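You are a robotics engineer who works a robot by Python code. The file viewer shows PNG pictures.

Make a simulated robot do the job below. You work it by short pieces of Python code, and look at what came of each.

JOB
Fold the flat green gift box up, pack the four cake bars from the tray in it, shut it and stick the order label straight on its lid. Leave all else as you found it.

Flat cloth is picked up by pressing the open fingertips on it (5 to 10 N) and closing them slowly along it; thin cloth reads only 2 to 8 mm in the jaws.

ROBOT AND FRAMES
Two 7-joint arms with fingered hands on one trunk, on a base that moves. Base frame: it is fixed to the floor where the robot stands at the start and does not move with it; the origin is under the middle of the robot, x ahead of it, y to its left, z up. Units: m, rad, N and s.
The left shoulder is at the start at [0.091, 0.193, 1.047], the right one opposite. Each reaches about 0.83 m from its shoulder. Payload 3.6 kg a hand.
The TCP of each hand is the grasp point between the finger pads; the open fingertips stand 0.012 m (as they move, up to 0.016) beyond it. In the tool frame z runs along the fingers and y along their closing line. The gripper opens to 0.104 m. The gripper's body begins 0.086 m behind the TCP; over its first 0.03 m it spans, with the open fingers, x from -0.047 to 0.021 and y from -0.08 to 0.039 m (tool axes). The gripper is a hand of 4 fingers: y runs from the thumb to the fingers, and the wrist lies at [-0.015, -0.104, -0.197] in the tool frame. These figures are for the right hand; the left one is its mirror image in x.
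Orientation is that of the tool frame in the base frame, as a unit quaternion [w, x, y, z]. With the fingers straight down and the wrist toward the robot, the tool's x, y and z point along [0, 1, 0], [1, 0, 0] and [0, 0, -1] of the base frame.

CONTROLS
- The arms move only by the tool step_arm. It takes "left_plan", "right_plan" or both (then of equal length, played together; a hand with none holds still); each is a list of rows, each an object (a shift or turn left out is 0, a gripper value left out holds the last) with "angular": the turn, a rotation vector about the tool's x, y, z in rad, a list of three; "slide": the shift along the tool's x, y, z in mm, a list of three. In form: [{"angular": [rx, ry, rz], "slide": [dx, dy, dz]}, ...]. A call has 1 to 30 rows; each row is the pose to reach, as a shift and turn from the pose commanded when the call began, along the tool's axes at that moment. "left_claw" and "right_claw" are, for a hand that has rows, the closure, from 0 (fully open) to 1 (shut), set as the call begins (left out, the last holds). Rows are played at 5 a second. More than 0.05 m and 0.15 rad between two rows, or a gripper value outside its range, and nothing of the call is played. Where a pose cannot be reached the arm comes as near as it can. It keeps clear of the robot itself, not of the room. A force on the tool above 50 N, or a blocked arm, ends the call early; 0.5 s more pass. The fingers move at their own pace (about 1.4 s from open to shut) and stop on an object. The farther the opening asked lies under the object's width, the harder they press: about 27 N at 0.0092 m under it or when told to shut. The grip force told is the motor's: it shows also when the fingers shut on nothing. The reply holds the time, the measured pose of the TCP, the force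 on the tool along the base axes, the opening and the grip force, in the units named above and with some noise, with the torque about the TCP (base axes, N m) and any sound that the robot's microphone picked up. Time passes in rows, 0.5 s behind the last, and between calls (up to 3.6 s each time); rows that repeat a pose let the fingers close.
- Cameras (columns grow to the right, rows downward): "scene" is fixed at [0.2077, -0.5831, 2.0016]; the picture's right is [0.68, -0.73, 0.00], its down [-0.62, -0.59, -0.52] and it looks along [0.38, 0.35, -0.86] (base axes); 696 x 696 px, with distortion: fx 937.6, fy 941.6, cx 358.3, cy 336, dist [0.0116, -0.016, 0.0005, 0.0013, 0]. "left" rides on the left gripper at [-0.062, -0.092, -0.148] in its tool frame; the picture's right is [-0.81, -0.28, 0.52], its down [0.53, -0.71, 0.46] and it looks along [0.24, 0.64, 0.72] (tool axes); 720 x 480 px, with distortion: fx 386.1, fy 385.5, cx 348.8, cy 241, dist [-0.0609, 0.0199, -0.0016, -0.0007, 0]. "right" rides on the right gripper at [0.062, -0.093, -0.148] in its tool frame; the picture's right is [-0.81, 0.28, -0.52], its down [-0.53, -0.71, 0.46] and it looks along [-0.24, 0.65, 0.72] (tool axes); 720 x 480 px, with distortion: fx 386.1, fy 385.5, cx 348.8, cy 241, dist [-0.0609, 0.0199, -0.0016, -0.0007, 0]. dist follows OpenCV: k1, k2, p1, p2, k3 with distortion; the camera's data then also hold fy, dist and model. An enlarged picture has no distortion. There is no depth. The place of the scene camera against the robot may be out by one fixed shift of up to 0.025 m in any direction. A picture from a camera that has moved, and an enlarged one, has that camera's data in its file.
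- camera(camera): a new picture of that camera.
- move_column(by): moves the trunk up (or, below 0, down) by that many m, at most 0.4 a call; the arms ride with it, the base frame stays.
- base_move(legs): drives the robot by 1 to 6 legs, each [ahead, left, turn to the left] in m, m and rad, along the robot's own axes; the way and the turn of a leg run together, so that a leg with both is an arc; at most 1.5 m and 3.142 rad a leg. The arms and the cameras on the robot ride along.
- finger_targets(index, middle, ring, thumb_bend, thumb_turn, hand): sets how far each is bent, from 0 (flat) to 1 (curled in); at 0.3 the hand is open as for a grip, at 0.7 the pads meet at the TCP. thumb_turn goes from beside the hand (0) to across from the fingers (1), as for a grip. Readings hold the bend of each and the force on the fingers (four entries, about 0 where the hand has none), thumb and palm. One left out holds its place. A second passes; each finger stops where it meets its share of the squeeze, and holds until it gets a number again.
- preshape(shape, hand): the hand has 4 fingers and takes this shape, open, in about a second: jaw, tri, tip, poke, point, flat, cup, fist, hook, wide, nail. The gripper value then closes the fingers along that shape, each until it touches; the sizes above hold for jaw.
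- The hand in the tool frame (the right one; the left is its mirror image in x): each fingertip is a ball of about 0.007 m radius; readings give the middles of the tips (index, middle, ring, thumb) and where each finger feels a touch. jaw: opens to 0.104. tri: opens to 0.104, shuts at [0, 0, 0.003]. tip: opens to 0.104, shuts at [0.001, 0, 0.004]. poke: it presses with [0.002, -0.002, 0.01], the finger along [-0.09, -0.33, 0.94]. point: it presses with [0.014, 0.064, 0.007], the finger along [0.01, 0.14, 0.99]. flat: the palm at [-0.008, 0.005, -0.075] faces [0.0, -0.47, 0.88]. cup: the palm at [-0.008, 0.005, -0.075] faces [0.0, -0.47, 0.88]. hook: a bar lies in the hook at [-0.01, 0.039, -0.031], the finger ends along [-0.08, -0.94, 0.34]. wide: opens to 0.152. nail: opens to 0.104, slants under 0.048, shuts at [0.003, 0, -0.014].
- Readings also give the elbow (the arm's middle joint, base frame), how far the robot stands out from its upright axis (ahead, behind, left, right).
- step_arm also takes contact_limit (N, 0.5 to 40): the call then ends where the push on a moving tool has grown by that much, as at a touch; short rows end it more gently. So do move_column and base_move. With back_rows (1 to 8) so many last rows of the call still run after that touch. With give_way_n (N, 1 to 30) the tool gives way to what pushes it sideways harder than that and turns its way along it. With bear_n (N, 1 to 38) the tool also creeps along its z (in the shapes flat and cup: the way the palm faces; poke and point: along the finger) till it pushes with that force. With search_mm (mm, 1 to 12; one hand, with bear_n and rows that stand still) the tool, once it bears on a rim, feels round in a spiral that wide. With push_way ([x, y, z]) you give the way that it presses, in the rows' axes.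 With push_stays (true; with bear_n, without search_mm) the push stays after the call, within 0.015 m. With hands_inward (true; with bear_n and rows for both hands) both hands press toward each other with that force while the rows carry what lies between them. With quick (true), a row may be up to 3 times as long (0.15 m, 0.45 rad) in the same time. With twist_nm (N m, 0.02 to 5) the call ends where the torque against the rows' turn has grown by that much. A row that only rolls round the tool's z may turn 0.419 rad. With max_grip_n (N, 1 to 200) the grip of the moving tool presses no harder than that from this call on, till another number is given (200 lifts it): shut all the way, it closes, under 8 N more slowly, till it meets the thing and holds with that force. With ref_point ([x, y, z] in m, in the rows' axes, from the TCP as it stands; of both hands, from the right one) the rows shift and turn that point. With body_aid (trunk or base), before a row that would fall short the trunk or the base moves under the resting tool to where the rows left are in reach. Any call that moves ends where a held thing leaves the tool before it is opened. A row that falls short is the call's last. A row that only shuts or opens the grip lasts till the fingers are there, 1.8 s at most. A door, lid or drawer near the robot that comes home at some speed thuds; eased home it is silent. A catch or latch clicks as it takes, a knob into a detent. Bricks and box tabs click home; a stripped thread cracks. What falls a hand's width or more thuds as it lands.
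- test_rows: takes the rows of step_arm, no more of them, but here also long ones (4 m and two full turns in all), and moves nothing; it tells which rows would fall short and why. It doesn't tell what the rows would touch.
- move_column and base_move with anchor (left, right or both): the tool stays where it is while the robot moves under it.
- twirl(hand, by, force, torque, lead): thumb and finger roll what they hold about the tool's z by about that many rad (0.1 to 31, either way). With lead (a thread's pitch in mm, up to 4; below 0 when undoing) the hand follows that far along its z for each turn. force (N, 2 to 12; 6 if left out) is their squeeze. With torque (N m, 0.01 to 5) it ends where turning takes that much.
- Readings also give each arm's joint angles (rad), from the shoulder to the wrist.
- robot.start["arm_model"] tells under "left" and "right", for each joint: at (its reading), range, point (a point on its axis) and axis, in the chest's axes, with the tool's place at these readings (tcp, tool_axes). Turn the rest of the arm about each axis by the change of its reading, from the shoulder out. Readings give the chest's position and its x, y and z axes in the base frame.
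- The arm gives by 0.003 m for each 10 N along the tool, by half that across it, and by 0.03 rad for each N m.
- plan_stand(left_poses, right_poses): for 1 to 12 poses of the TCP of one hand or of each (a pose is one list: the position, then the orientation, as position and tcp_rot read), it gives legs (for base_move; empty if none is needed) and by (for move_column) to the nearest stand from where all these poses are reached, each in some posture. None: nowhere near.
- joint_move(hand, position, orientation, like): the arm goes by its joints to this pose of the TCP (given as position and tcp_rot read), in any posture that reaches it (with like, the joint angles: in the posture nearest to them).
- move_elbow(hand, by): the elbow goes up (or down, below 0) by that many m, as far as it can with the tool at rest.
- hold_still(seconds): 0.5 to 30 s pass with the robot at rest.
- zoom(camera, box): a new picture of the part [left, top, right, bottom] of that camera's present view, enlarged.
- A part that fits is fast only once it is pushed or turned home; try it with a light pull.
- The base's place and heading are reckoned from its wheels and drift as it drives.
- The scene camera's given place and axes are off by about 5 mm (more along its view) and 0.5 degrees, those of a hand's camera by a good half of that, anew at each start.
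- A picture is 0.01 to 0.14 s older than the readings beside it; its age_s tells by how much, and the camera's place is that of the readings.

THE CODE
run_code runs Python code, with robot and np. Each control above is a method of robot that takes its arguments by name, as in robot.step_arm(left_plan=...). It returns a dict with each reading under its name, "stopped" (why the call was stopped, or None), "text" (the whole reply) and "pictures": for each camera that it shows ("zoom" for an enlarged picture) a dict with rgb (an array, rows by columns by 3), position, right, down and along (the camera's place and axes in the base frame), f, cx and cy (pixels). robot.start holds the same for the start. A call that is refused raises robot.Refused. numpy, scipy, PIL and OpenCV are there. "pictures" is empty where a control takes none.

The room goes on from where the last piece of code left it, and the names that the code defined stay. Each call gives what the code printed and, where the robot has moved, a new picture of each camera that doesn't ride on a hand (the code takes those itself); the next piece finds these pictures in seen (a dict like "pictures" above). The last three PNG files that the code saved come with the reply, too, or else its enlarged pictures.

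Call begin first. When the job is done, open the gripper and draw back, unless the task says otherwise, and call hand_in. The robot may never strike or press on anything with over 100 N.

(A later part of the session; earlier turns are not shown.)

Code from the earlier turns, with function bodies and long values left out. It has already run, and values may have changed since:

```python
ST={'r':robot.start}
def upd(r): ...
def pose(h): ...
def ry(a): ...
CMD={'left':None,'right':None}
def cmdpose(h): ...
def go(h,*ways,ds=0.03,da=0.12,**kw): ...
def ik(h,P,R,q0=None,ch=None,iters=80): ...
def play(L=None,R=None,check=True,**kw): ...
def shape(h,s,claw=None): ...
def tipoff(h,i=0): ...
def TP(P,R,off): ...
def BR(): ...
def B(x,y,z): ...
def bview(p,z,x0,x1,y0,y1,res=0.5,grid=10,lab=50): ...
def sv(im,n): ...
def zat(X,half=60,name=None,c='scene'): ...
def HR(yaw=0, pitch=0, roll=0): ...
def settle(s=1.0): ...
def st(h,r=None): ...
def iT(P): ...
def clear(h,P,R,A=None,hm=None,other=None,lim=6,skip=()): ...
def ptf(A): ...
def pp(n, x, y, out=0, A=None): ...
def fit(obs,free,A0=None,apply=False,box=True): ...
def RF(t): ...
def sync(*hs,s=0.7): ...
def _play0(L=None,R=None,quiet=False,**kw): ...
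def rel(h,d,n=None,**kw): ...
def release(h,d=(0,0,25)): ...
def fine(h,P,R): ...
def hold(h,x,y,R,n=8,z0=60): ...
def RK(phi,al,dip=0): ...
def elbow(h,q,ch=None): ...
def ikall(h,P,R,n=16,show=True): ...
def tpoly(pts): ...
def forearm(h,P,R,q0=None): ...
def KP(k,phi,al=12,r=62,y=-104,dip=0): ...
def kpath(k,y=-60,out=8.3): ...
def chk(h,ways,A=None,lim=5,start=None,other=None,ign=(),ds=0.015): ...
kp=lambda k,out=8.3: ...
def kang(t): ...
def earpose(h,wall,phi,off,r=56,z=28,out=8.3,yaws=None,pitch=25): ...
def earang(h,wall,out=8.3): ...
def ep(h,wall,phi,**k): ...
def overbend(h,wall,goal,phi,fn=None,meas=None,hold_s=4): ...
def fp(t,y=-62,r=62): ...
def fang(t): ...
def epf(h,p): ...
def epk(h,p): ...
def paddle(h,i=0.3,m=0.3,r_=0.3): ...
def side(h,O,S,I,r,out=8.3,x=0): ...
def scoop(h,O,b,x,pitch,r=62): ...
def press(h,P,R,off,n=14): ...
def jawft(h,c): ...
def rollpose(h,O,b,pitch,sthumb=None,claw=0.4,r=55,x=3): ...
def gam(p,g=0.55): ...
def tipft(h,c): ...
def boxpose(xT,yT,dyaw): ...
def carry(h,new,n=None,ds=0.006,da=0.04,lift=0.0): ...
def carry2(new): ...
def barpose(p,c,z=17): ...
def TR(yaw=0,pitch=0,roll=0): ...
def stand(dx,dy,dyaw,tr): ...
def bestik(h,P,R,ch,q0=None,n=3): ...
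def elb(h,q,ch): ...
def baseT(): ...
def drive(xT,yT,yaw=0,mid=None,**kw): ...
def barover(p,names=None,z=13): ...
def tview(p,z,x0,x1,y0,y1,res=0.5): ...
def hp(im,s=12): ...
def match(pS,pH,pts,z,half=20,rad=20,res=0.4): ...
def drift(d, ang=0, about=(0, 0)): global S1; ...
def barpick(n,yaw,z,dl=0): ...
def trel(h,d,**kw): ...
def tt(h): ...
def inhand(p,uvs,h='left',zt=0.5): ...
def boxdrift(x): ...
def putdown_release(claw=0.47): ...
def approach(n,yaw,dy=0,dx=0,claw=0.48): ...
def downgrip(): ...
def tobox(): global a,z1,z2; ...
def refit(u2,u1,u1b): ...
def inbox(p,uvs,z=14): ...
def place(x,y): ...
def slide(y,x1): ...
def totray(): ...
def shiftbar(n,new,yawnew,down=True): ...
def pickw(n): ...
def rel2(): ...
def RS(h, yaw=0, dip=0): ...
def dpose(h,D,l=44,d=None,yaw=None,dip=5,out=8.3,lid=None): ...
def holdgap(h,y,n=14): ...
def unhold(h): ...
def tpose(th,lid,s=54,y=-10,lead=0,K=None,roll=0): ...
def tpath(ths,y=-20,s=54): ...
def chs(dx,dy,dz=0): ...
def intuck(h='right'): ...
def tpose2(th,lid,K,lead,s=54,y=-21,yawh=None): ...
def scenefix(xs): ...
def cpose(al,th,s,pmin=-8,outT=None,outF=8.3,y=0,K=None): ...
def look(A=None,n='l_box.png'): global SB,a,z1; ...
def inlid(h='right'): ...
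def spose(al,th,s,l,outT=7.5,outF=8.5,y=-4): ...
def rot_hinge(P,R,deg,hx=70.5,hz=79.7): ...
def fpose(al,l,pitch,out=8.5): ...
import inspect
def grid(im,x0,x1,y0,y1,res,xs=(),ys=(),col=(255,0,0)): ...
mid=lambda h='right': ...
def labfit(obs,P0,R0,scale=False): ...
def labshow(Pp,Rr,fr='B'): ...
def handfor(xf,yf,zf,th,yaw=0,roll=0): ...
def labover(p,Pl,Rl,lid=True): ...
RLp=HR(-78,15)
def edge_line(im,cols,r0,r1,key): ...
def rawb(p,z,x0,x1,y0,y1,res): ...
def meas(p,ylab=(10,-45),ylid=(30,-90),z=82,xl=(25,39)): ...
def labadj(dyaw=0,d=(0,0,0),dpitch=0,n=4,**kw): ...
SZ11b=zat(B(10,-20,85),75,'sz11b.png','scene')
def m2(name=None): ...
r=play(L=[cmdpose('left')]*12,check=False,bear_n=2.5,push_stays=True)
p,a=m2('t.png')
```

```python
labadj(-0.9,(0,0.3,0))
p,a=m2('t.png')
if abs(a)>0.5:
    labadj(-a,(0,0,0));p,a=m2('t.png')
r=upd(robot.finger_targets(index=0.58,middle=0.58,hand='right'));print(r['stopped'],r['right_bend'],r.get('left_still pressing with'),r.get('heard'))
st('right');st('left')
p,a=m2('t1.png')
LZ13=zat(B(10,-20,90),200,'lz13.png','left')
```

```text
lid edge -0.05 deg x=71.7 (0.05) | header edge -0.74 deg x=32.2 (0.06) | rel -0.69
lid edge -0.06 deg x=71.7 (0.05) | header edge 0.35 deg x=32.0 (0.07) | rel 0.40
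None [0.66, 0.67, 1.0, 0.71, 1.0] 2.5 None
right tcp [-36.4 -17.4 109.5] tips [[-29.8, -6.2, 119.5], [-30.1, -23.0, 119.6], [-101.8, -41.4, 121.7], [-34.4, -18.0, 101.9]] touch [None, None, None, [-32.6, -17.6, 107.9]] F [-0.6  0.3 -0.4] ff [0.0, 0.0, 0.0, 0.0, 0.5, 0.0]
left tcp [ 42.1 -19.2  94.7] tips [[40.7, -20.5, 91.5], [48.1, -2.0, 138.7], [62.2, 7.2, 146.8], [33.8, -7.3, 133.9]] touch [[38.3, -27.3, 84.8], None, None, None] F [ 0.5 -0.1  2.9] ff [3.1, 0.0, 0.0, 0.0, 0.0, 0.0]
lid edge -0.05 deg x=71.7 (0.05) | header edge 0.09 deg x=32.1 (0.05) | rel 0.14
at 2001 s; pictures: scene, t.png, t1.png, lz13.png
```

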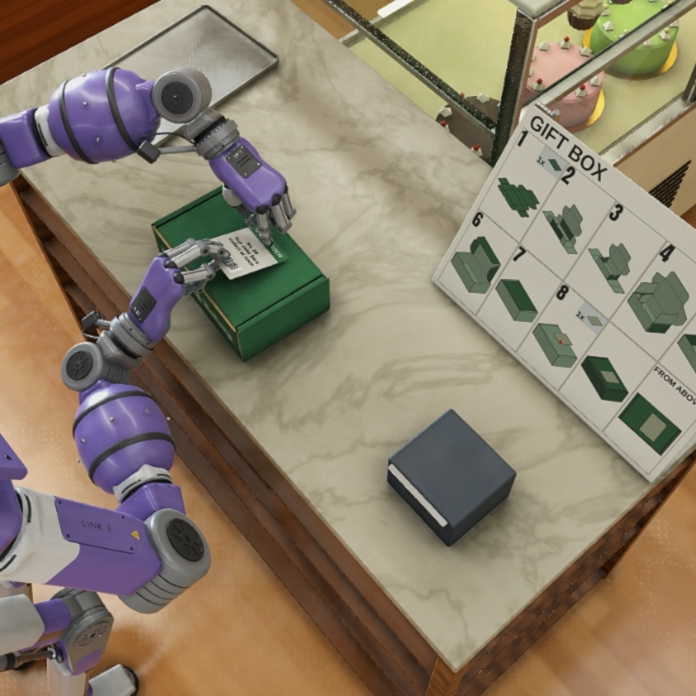

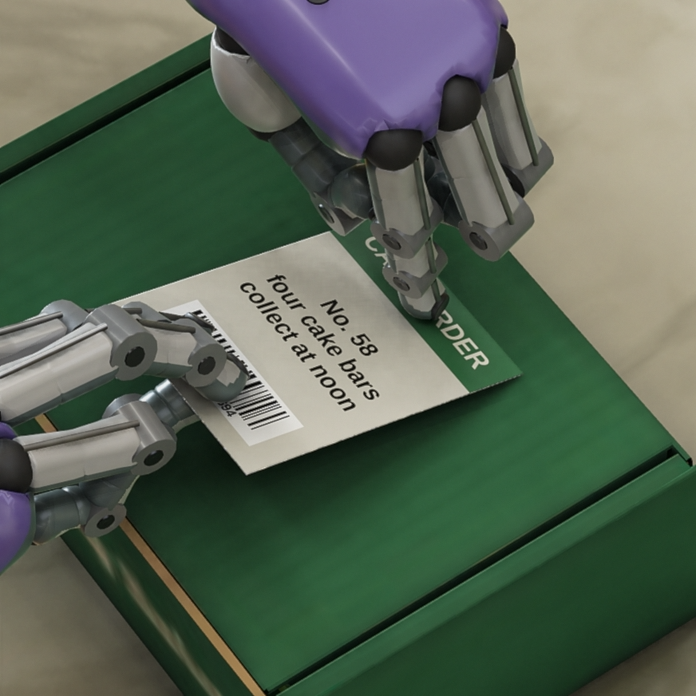

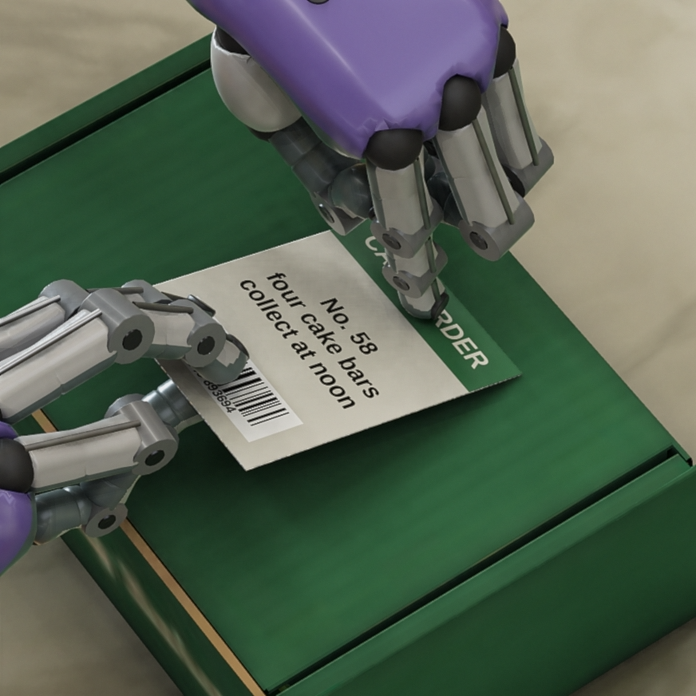

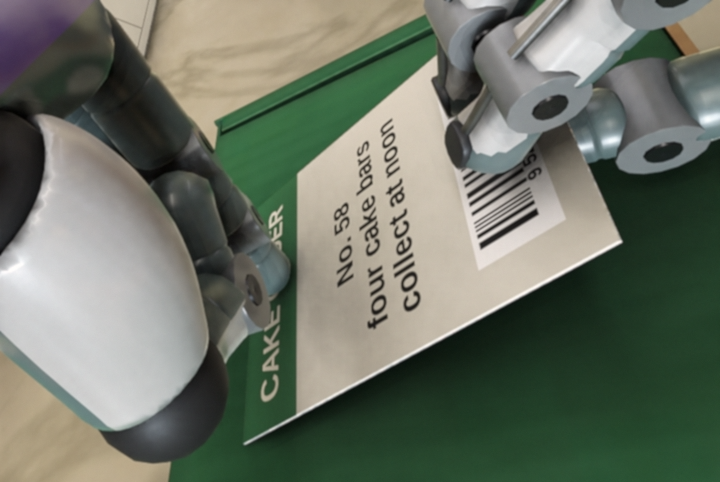

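```python
P,R=cmdpose('right');off=tipoff('right',3);T0=P+R@off
def thw(dx,dz,dp):
    D=BR()@ry(dp)@BR().T
    return TP(T0+BR()@np.array([dx,0,dz])/1000,D@R,off)
ways=[thw(-12,-6,6),thw(-22,-8,9),thw(-35,-6,9)]
chk('right',ways,lim=10,ds=0.004)
r=go('right',*ways,ds=0.003,da=0.03,contact_limit=3)
print(r.get('heard'),r.get('left_still pressing with'));st('left')
p,a=m2('t1.png')
LZ14=zat(B(10,-20,85),220,'lz14.png','left')
```

```text
chk right 11 rows: t1-F 7@5, t1-Lid 8@4, t1-T 8@4, t2-F 6@6, t2-Lid 6@6, t2-T 7@6
right tcp [-69.7 -17.6 103.2] tips [[-55.8, -6.8, 123.0], [-57.1, -25.0, 124.0], [-132.4, -41.8, 125.5], [-69.5, -18.3, 95.9]] touch None F [-0.4  1.5 -0.3] ff [0.1, 0.0, 0.0, 0.0, 0.0, 0.1]
   t 2003.9 stopped: None {'left_still pressing with': 2.5}
None 2.5
left tcp [ 42.3 -18.1  90.8] tips [[40.5, -19.5, 87.5], [48.3, -0.9, 134.8], [62.4, 8.4, 142.9], [34.0, -6.1, 130.0]] touch [[39.4, -25.7, 80.7], None, None, None] F [-0.7  0.1  3.2] ff [2.4, 0.0, 0.0, 0.1, 0.1, 0.0]
lid edge -0.06 deg x=71.7 (0.05) | header edge -0.04 deg x=28.4 (0.03) | rel 0.02
at 2004 s; pictures: scene, t1.png, lz14.png
```

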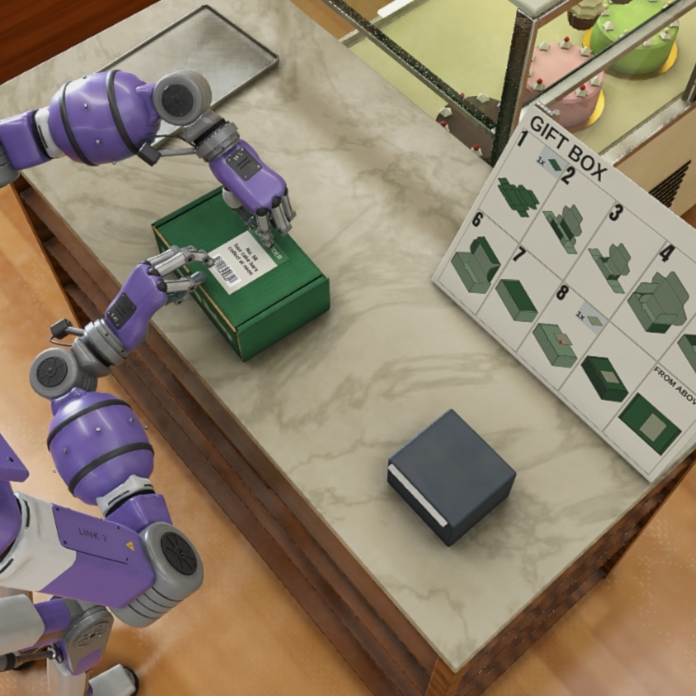

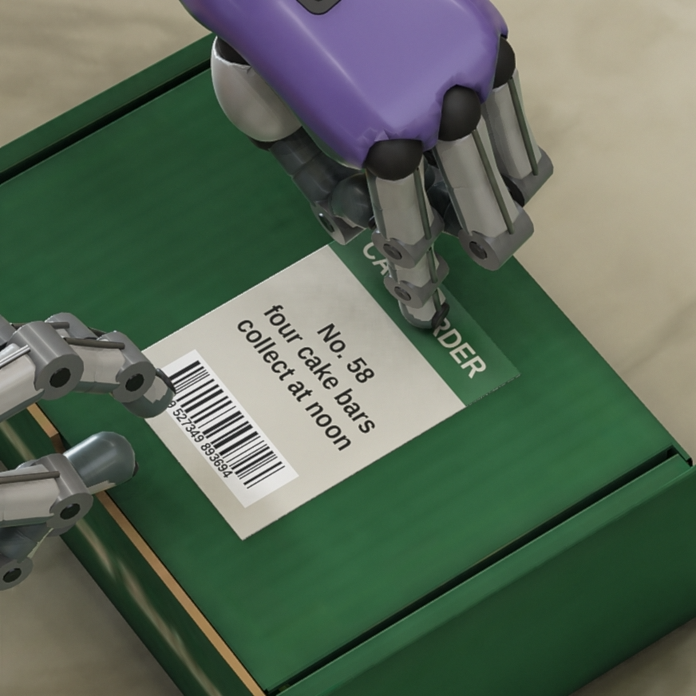

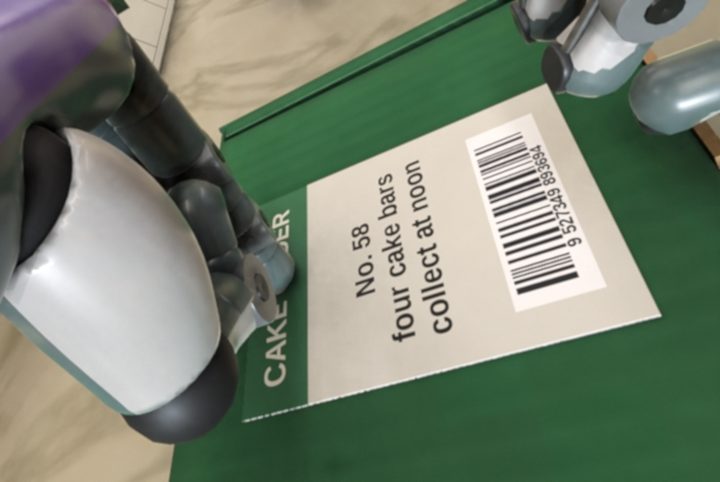

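```python
P,R=cmdpose('right')
ways=[(P+BR()@np.array([-0.015,0,0.02]),R),(B(-95,-25,160),HR(0,40))]
chk('right',ways,lim=10)
r=go('right',*ways,ds=0.015)
r=shape('right','poke')
print(r.get('left_still pressing with'))
for yaw,pit in ((0,15),(0,25),(10,25),(20,20)):
    w=TP(B(-28,-19,88),HR(yaw,pit),tipoff('right',0));q,e,m=ik('right',*w)
    print(yaw,pit,round(e,4),round(m,2),clear('right',*w,lim=25))
```

```text
chk right 7 rows: clear
right tcp [-94.3 -23.3 162.3] tips [[-72.8, -16.9, 173.5], [-73.5, -34.1, 175.1], [-139.8, -48.1, 210.5], [-97.5, -23.6, 155.8]] touch None F [ 0.2 -0.3  0.7] ff [0.1, 0.1, 0.0, 0.0, 0.0, 0.0]
   t 2005.8 stopped: None {'left_still pressing with': 2.5}
right poke [[0.0021, 0.0067, 0.0053], [-0.0094, -0.0038, -0.042], [-0.0257, -0.0068, -0.0497], [0.01, 0.0025, -0.0397]] [0.66, 0.9, 0.92, 1.0, 0.95]
2.5
0 15 0.0001 0.27 [('f01', 'Lid', 17.8), ('f02', 'Lid', 0.9), ('f10', 'otherhand', 23.8), ('f11', 'otherhand', 24.3)]
0 25 0.0001 0.39 [('t1', 'F', 20.8), ('t2', 'F', 21.3), ('f01', 'Lid', 17.6), ('f02', 'Lid', 0.9), ('t1', 'Lid', 19.6), ('t2', 'Lid', 20.1), ('t1', 'T', 20.7), ('t2', 'T', 21.2)]
10 25 0.0 0.33 [('t1', 'F', 20.5), ('t2', 'F', 21.0), ('f01', 'Lid', 17.6), ('f02', 'Lid', 0.9), ('t1', 'Lid', 19.6), ('t2', 'Lid', 20.1), ('t1', 'T', 20.5), ('t2', 'T', 21.0)]
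20 20 0.0 0.34 [('t1', 'F', 24.0), ('t2', 'F', 24.5), ('f01', 'Lid', 17.8), ('f02', 'Lid', 0.9), ('t1', 'Lid', 22.6), ('t2', 'Lid', 23.1), ('t1', 'T', 23.9), ('t2', 'T', 24.4), ('f10', 'otherhand', 24.0), ('f11', 'otherhand', 24.5)]
at 2007 s; pictures: scene
```

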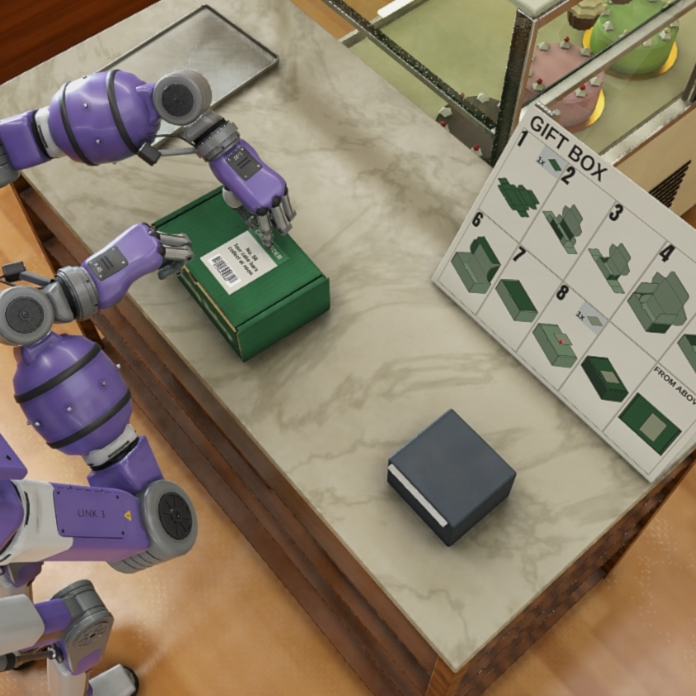

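```python
RRp=HR(0,18)
def press(h,x,y,Rr,F=5,n=12,zup=100,verbose=True):
    off=tipoff(h,0)
    r=go(h,TP(B(x,y,zup),Rr,off),ds=0.012,quiet=True)
    r=go(h,TP(B(x,y,91),Rr,off),ds=0.004,contact_limit=2,quiet=True)
    P,R=cmdpose(h)
    r=play(**{h[0].upper():[(P,R)]*n},check=False,bear_n=F,push_way=[float(v) for v in R.T@np.array([0,0,-1.])],quiet=True)
    st(h);print('  ',r['stopped'],r.get('heard'))
    return r
ways=[TP(B(-35,-19,125),RRp,tipoff('right',0)),TP(B(-18,-19,100),RRp,tipoff('right',0)),TP(B(-18,-19,86),RRp,tipoff('right',0))]
chk('right',ways,lim=12)
r=go('right',ways[0],ds=0.015)
r=press('right',-18,-19,RRp,5,15)
st('left')
p=zat(B(0,-10,70),95,'t1.png','scene')
LZ15=zat(B(-20,-20,85),220,'lz15.png','left')
```

```text
chk right 9 rows: f02-Lid -1@8
right tcp [-42.6 -19.8 129.1] tips [[-41.7, -18.3, 126.0], [-60.8, -28.2, 173.2], [-66.1, -44.9, 179.2], [-57.1, -13.7, 166.8]] touch None F [-0.2 -0.1  0. ] ff [0.0, 0.0, 0.0, 0.0, 0.1, 0.0]
   t 2008.9 stopped: None {'left_still pressing with': 2.5}
right tcp [-19.  -18.8  87.6] tips [[-16.8, -17.1, 85.2], [-37.4, -27.3, 131.5], [-42.8, -44.1, 137.5], [-33.7, -12.8, 125.3]] touch [[-11.6, -14.3, 78.3], None, None, None] F [-0.6 -0.5  3.6] ff [5.9, 0.0, 0.1, 0.1, 0.0, 0.1]
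   None None
left tcp [ 41.  -16.6  89.4] tips [[35.2, -9.9, 88.8], [47.1, 0.5, 133.4], [61.2, 9.7, 141.5], [32.8, -4.7, 128.6]] touch [[33.0, -14.5, 80.5], None, None, None] F [-0.   0.3  2.1] ff [2.0, 0.1, 0.1, 0.0, 0.0, 0.0]
at 2014 s; pictures: scene, t1.png, lz15.png
```

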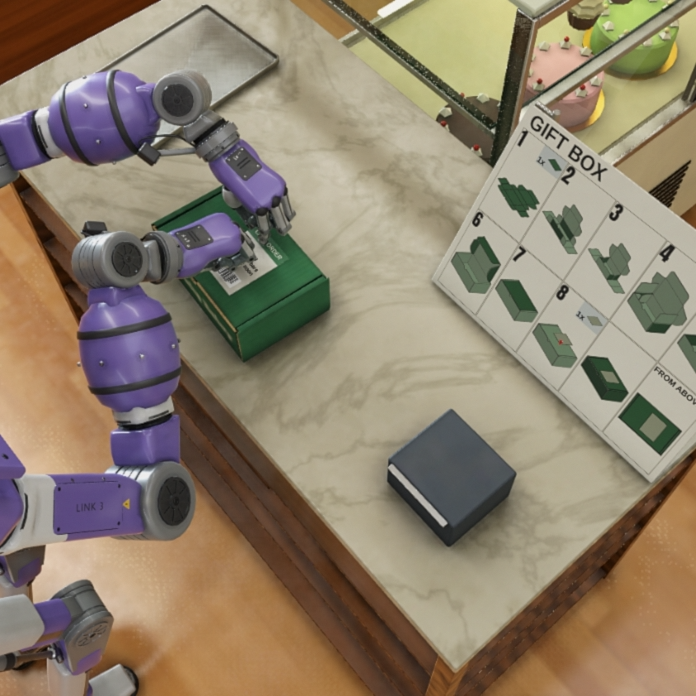

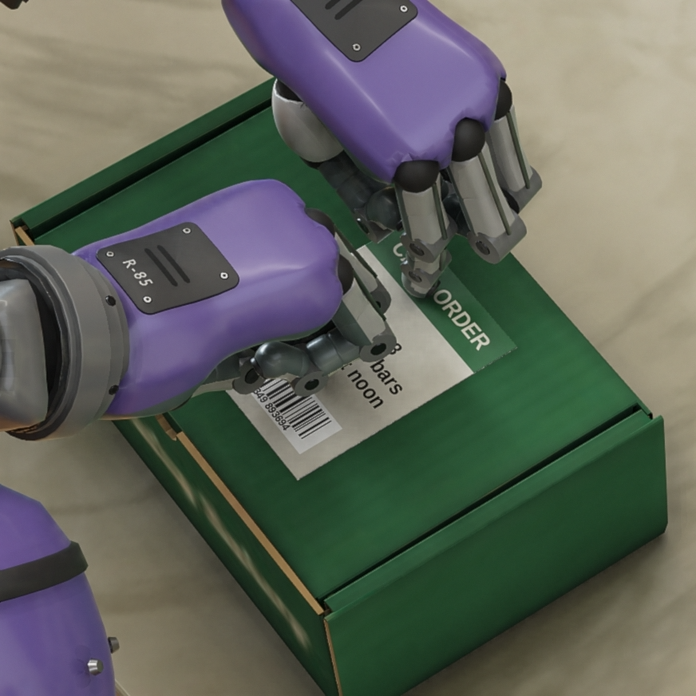

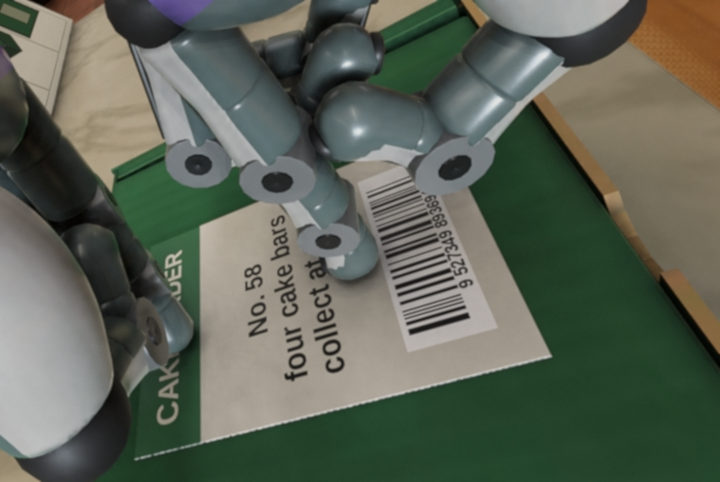

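```python
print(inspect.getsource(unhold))
unhold('right');rel('right',(0,0,20))
unhold('left');rel('left',(0,0,25))
r=go('right',(B(-110,-60,170),HR(0,35)),ds=0.02)
r=go('left',TP(B(42,60,140),RLp,tipoff('left',0)),ds=0.02)
sync('left');sync('right')
S16=zat(B(0,-10,70),100,'t1.png','scene');meas(S16,z=81,xl=(22,39))
LZ16=zat(B(-10,-20,85),220,'lz16.png','left')
sv(bview(S16,81,-100,100,-140,140,0.4),'bv.png')
```

```text
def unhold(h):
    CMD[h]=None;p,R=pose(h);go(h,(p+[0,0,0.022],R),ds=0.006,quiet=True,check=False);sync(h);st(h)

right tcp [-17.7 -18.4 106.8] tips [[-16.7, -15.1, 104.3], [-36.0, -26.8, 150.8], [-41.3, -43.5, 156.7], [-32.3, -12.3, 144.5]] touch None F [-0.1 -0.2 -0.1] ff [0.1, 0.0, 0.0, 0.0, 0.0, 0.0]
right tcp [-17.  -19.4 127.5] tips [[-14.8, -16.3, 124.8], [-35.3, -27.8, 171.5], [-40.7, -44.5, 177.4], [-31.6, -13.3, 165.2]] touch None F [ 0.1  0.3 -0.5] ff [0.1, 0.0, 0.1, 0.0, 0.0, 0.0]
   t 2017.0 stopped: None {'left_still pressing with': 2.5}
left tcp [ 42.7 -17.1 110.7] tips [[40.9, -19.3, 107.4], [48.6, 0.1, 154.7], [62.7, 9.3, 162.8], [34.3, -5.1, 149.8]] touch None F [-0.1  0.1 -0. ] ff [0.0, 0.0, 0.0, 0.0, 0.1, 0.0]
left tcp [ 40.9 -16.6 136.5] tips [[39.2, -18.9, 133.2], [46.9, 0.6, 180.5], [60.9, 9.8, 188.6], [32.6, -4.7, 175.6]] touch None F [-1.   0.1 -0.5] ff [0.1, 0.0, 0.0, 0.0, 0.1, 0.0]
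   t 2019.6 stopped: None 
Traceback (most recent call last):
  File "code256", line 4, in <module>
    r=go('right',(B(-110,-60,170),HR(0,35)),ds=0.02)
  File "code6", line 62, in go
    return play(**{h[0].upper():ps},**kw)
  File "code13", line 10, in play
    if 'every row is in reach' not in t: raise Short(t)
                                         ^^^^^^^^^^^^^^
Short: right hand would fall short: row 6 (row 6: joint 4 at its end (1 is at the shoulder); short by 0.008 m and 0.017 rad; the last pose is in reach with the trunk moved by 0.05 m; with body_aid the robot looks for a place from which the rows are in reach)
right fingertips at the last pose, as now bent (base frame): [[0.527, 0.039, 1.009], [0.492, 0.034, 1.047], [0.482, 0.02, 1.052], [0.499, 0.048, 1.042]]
at 2020 s; pictures: scene
```

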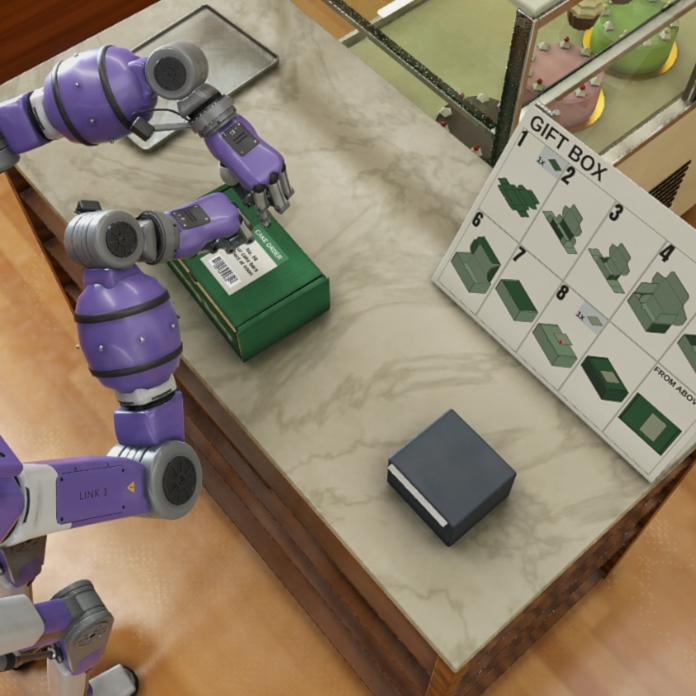

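```python
r=go('right',(B(-95,-25,160),HR(0,45)),ds=0.02)
r=go('left',TP(B(42,60,140),RLp,tipoff('left',0)),ds=0.02)
sync('left');sync('right')
S16=zat(B(0,-10,70),100,'t1.png','scene');meas(S16,z=81,xl=(22,39))
LZ16=zat(B(-10,-20,85),220,'lz16.png','left')
sv(bview(S16,81,-100,100,-140,140,0.4),'bv.png')
```

```text
right tcp [-95.7 -25.3 160.9] tips [[-92.5, -22.3, 159.5], [-132.0, -34.0, 191.7], [-139.4, -50.7, 194.5], [-125.9, -19.4, 187.9]] touch None F [-0.6 -0.  -0.4] ff [0.0, 0.0, 0.0, 0.1, 0.0, 0.0]
   t 2021.1 stopped: None 
left tcp [ 43.1  60.5 143.7] tips [[41.3, 58.2, 140.4], [49.3, 77.6, 187.7], [63.5, 86.6, 195.8], [35.0, 72.4, 182.9]] touch None F [-0.2  0.2 -0.1] ff [0.0, 0.0, 0.1, 0.0, 0.0, 0.0]
   t 2022.4 stopped: None 
lid edge -0.08 deg x=72.1 (0.08) | header edge 1.31 deg x=30.4 (11.94) | rel 1.39
at 2024 s; pictures: scene, t1.png, lz16.png, bv.png
```

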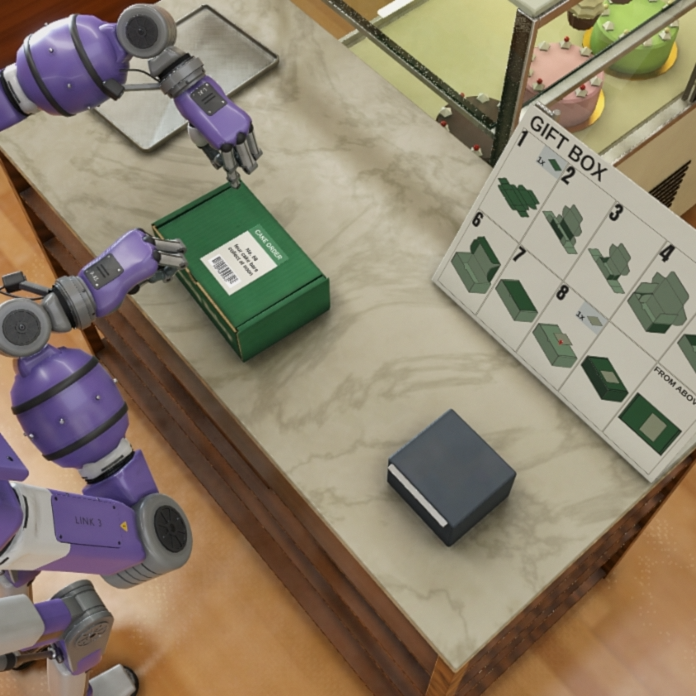

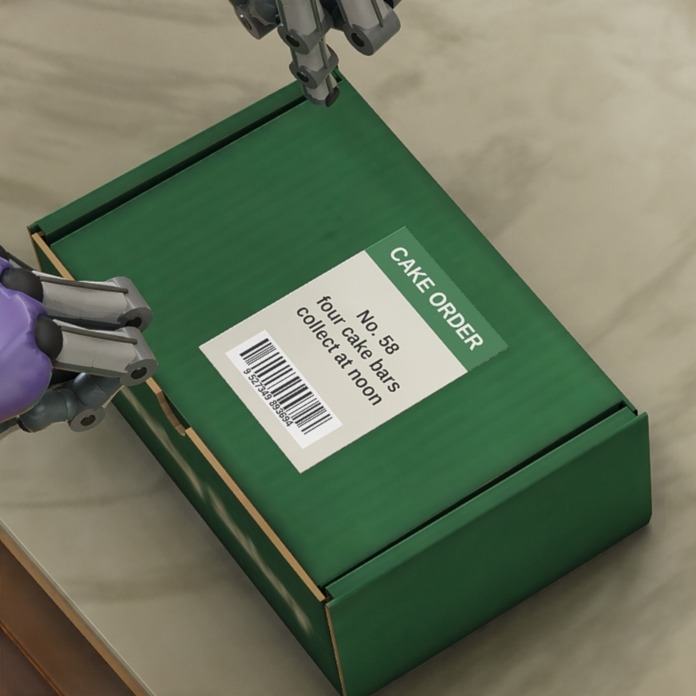

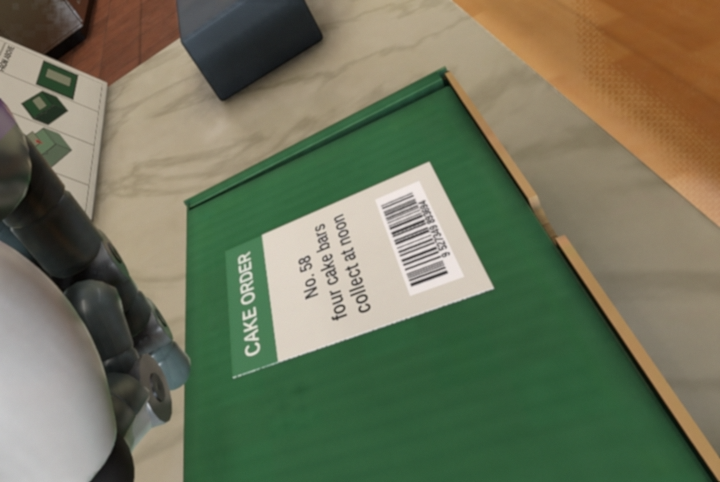

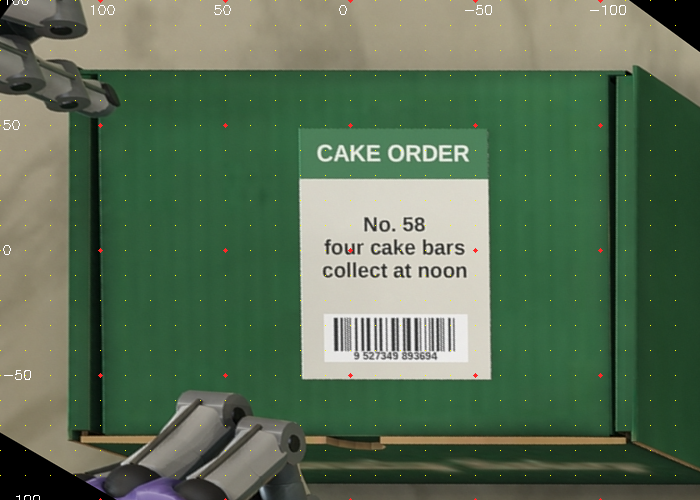

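```python
ways=[(B(-95,-250,170),HR(0,40))]
chk('right',ways,lim=15)
r=go('right',*ways,ds=0.025)
RLq=HR(-70,30)
for x,y in ((38,14),(38,-42),(-41,14),(-41,-42)):
    w=TP(B(x,y,85),RLq,tipoff('left',0));q,e,m=ik('left',*w);print(x,y,round(e,4),round(m,2),clear('left',*w,lim=15))
r=go('left',TP(B(20,10,115),RLq,tipoff('left',0)),ds=0.02)
for x,y,F in ((-1.5,-14,6),(38,14,6),(38,-42,6)):
    press('left',x,y,RLq,F,14,zup=102)
    unhold('left')
p=zat(B(0,-10,70),100,'t1.png','scene')
```

```text
chk right 15 rows: ik-err -56@14
Traceback (most recent call last):
  File "code258", line 3, in <module>
    r=go('right',*ways,ds=0.025)
  File "code6", line 62, in go
    return play(**{h[0].upper():ps},**kw)
  File "code13", line 10, in play
    if 'every row is in reach' not in t: raise Short(t)
                                         ^^^^^^^^^^^^^^
Short: right hand would fall short: row 3, 4, 5, 6, 7, 8, 9 (row 3: joint 4 at its end (1 is at the shoulder); short by 0.025 m and 0.017 rad; the last pose is in reach with the trunk moved by 0.1 m; with body_aid the robot looks for a place from which the rows are in reach)
right fingertips at the last pose, as now bent (base frame): [[0.502, -0.15, 1.009], [0.464, -0.154, 1.044], [0.454, -0.168, 1.048], [0.472, -0.14, 1.04]]
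at 2024 s; pictures: scene
```

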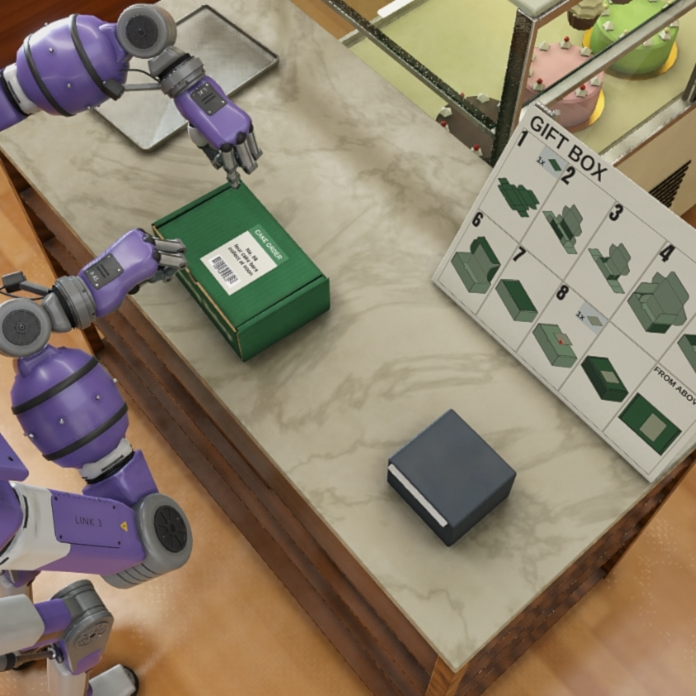

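```python
r=upd(robot.move_column(by=0.08,anchor='both'));print(r['stopped'],r['trunk travel left (down, up)'])
sync('left');sync('right');st('left');st('right')
ways=[(B(-50,-120,165),HR(20,45)),(B(-30,-210,160),HR(30,40))]
chk('right',ways,lim=15)
r=go('right',*ways,ds=0.025)
RLq=HR(-70,30)
for x,y in ((38,14),(38,-42),(-41,14),(-41,-42)):
    w=TP(B(x,y,85),RLq,tipoff('left',0));q,e,m=ik('left',*w);print(x,y,round(e,4),round(m,2),clear('left',*w,lim=15))
```

```text
None [-0.485, 0.051]
left tcp [ 42.   59.3 142.5] tips [[40.2, 57.1, 139.2], [48.3, 76.4, 186.5], [62.5, 85.5, 194.5], [33.9, 71.3, 181.7]] touch None F [-0.1 -0.   0.1] ff [0.1, 0.0, 0.0, 0.1, 0.0, 0.1]
right tcp [-95.9 -23.8 158.1] tips [[-92.7, -20.8, 156.7], [-132.1, -32.4, 189.1], [-139.5, -49.1, 191.9], [-126.0, -17.9, 185.2]] touch None F [-0.2 -0.   0.2] ff [0.0, 0.0, 0.1, 0.0, 0.1, 0.0]
chk right 15 rows: clear
  off right [-3.8 -2.9  3. ] ang 0.3
right tcp [ -33.8 -212.9  163. ] tips [[-32.5, -208.7, 161.3], [-58.4, -236.9, 197.0], [-56.4, -255.0, 200.4], [-60.6, -221.4, 192.6]] touch None F [ 0.1 -0.1 -0.4] ff [0.0, 0.1, 0.1, 0.1, 0.1, 0.0]
   t 2029.4 stopped: None 
38 14 0.0 0.64 [('f01', 'Lid', 14.0), ('f02', 'Lid', -2.7), ('t1', 'Lid', 12.4), ('t2', 'Lid', 12.9)]
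38 -42 0.0 0.58 [('f01', 'Lid', 14.0), ('f02', 'Lid', -2.7), ('t1', 'Lid', 12.4), ('t2', 'Lid', 12.9)]
-41 14 0.0 0.83 [('f01', 'Lid', 14.7), ('f02', 'Lid', -2.0), ('t1', 'Lid', 13.1), ('t2', 'Lid', 13.6)]
-41 -42 0.0 0.78 [('f01', 'Lid', 14.7), ('f02', 'Lid', -2.0), ('t1', 'Lid', 13.1), ('t2', 'Lid', 13.6)]
at 2029 s; pictures: scene
```

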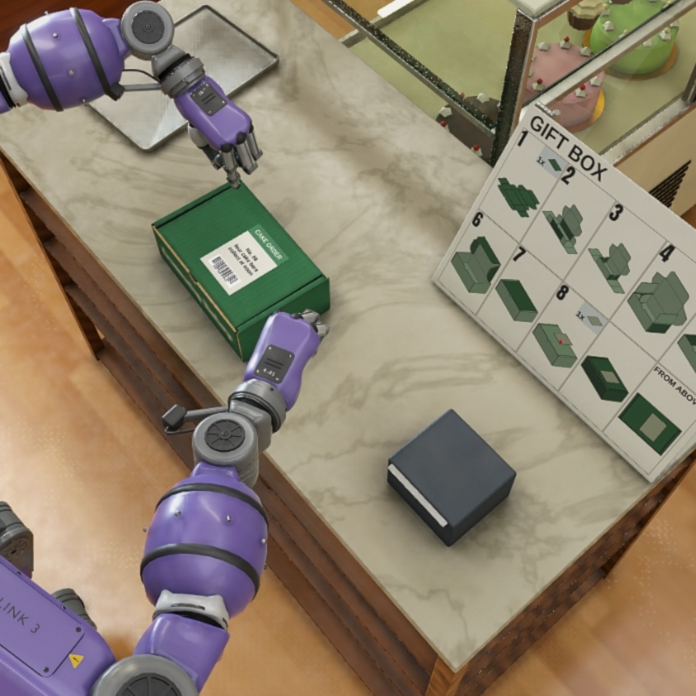

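```python
RLq=HR(-70,22)
r=go('left',TP(B(20,10,115),RLq,tipoff('left',0)),ds=0.02)
for x,y,F in ((-1.5,-14,5),(38,14,5),(38,-42,5)):
    press('left',x,y,RLq,F,16,zup=102)
    unhold('left')
p=zat(B(0,-10,70),100,'t1.png','scene')
q=zat(B(-30,0,80),200,'t2.png','right')
```

```text
left tcp [ 23.7  14.9 119.3] tips [[22.4, 12.0, 116.2], [25.3, 37.7, 161.1], [37.7, 49.6, 168.4], [12.1, 29.9, 156.5]] touch None F [-0.2 -0.2 -1.1] ff [0.0, 0.0, 0.0, 0.0, 0.0, 0.0]
   t 2030.4 stopped: None 
  off left [ 3.6 -0.2 -1.9] ang 0.1
left tcp [  1.8 -11.6  86.9] tips [[0.5, -14.5, 83.8], [3.4, 11.3, 128.6], [15.7, 23.3, 135.9], [-9.8, 3.6, 124.0]] touch [[0.4, -18.7, 78.3], None, None, None] F [-0.9  0.6  3.8] ff [4.6, 0.1, 0.1, 0.0, 0.0, 0.0]
   None None
left tcp [  2.  -10.5 105.9] tips [[0.7, -13.4, 102.8], [3.7, 12.3, 147.6], [16.0, 24.3, 154.9], [-9.6, 4.6, 143.1]] touch None F [-0.2  0.3  0.2] ff [0.0, 0.0, 0.1, 0.0, 0.0, 0.0]
left tcp [39.8 16.5 88.3] tips [[38.5, 13.7, 85.2], [41.4, 39.1, 130.2], [53.7, 51.1, 137.6], [28.2, 31.4, 125.6]] touch [[37.4, 8.6, 79.5], None, None, None] F [-0.3  0.3  4. ] ff [5.3, 0.0, 0.1, 0.0, 0.1, 0.1]
   None None
left tcp [ 39.7  18.3 108.9] tips [[37.0, 17.9, 107.0], [41.4, 40.8, 150.8], [53.7, 52.7, 158.2], [28.1, 33.1, 146.2]] touch None F [ 0.2  0.5 -0.1] ff [0.0, 0.0, 0.1, 0.0, 0.0, 0.0]
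left tcp [ 40.8 -43.5  88.3] tips [[40.2, -47.5, 85.0], [42.7, -20.6, 130.0], [55.1, -8.7, 137.2], [29.4, -28.3, 125.5]] touch [[40.0, -52.7, 79.3], None, None, None] F [-0.6  0.9  4. ] ff [4.5, 0.1, 0.1, 0.1, 0.0, 0.0]
   None None
left tcp [ 39.4 -43.6 106.6] tips [[37.1, -46.2, 104.0], [41.3, -20.8, 148.3], [53.7, -8.9, 155.6], [28.0, -28.5, 143.8]] touch None F [-0.3 -0.2 -0. ] ff [0.0, 0.0, 0.0, 0.0, 0.0, 0.0]
at 2053 s; pictures: scene, t1.png, t2.png
```

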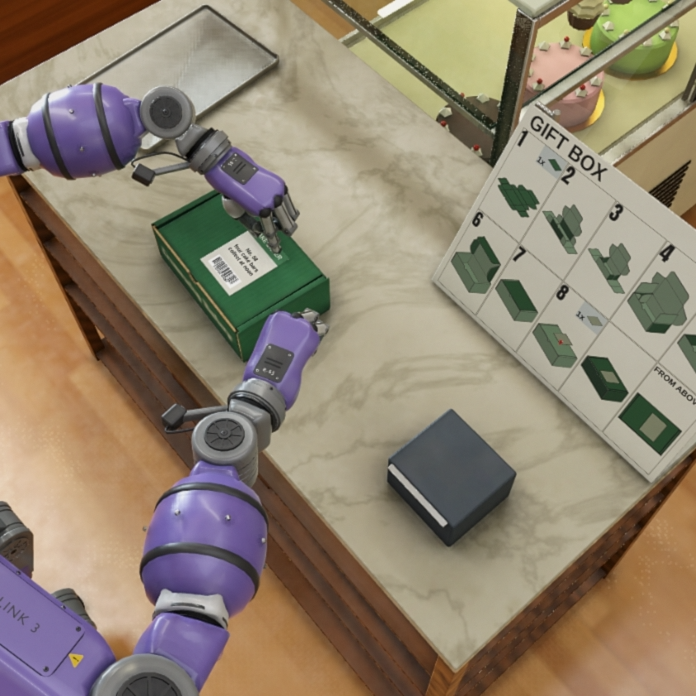

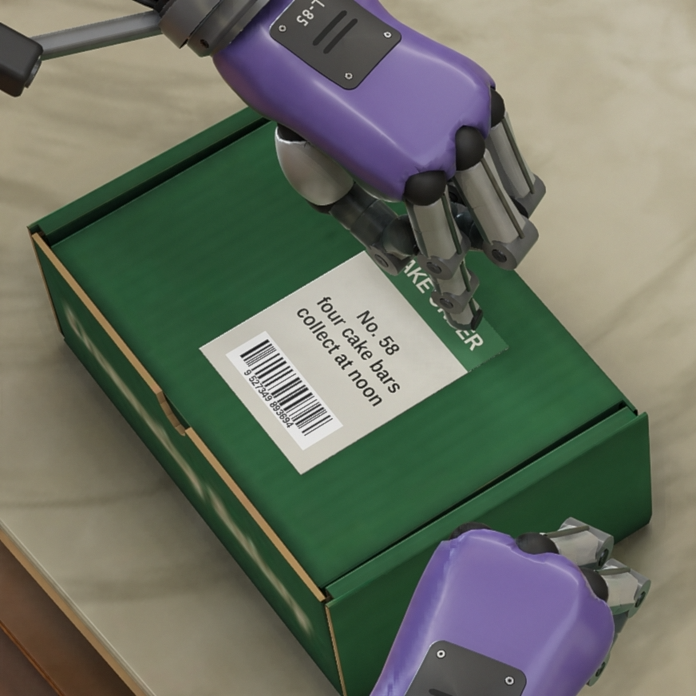

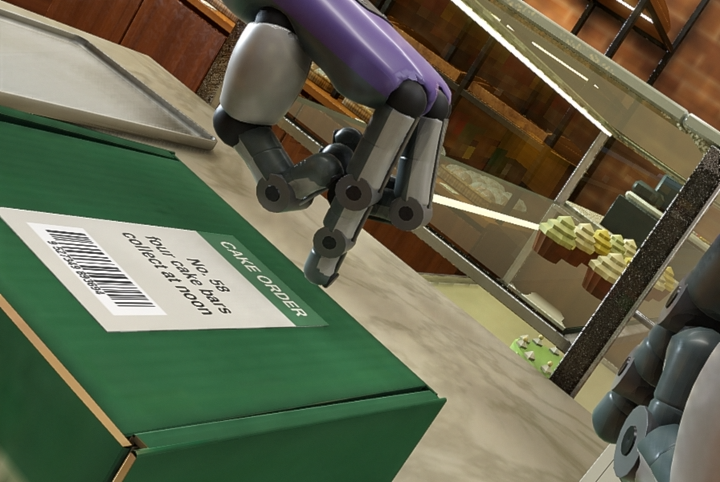

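```python
for x,y,F in ((-41,-42,4),(-41,13,4)):
    press('left',x,y,RLq,F,14,zup=102)
    unhold('left')
pA=zat(B(0,-10,70),100,'t1.png','scene')
# light rub along -y (finger pushed forward over the label), 1.3 N
r=press('left',-3,-6,RLq,1.3,10,zup=102)
CMD['left']=None;P,R=pose('left')
ps=[(P+BR()@np.array([0,0.001*i,0]),R) for i in range(1,13)]
r=play(L=ps,check=False,bear_n=1.3,push_way=[float(v) for v in R.T@np.array([0,0,-1.])])
pB=zat(B(0,-10,70),100,'t2.png','scene')
unhold('left')
pC=zat(B(0,-10,70),100,'t3.png','scene')
```

```text
left tcp [-37.7 -38.4  85.9] tips [[-38.6, -41.0, 83.9], [-35.8, -15.5, 127.5], [-23.3, -3.6, 134.8], [-49.1, -23.1, 123.1]] touch [[-40.1, -46.6, 76.6], None, None, None] F [-0.6  0.2  2.8] ff [4.8, 0.0, 0.1, 0.0, 0.1, 0.1]
   None None
left tcp [-39.4 -38.  105. ] tips [[-40.8, -40.2, 102.5], [-37.3, -15.1, 146.7], [-24.9, -3.3, 154.0], [-50.7, -22.8, 142.2]] touch None F [-0.  -0.1  0.1] ff [0.1, 0.0, 0.0, 0.0, 0.1, 0.0]
left tcp [-37.3  14.5  87. ] tips [[-38.0, 12.0, 84.3], [-35.5, 37.4, 128.7], [-23.2, 49.3, 136.0], [-48.8, 29.7, 124.2]] touch [[-38.9, 6.1, 78.3], None, None, None] F [0.3 0.4 2.4] ff [3.8, 0.0, 0.0, 0.1, 0.0, 0.0]
   None None
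left tcp [-38.1  14.6 106.6] tips [[-38.9, 12.1, 103.9], [-36.3, 37.4, 148.4], [-24.0, 49.3, 155.7], [-49.6, 29.6, 143.8]] touch None F [-0.1 -0.2 -0. ] ff [0.0, 0.0, 0.1, 0.0, 0.0, 0.0]
left tcp [-1.4 -3.7 88.3] tips [[-2.2, -6.2, 85.6], [0.4, 19.2, 130.0], [12.7, 31.2, 137.3], [-12.9, 11.5, 125.5]] touch [[-3.8, -9.6, 80.2], None, None, None] F [-0.   0.1  0.1] ff [1.3, 0.0, 0.0, 0.1, 0.0, 0.0]
   None None
left tcp [-1.9  9.2 87. ] tips [[-4.6, 9.4, 85.0], [-0.2, 32.0, 128.7], [12.1, 44.0, 136.1], [-13.4, 24.3, 124.2]] touch [[-4.9, 5.1, 77.1], None, None, None] F [-0.5  0.1  0.4] ff [0.7, 0.0, 0.0, 0.0, 0.0, 0.1]
   t 2075.9 stopped: None 
left tcp [ -1.9   9.1 109.4] tips [[-4.3, 7.2, 106.9], [-0.2, 31.9, 151.1], [12.2, 43.9, 158.5], [-13.4, 24.2, 146.6]] touch None F [-0.4 -0.2  0.3] ff [0.0, 0.1, 0.0, 0.0, 0.1, 0.0]
at 2078 s; pictures: scene, t1.png, t2.png, t3.png
```

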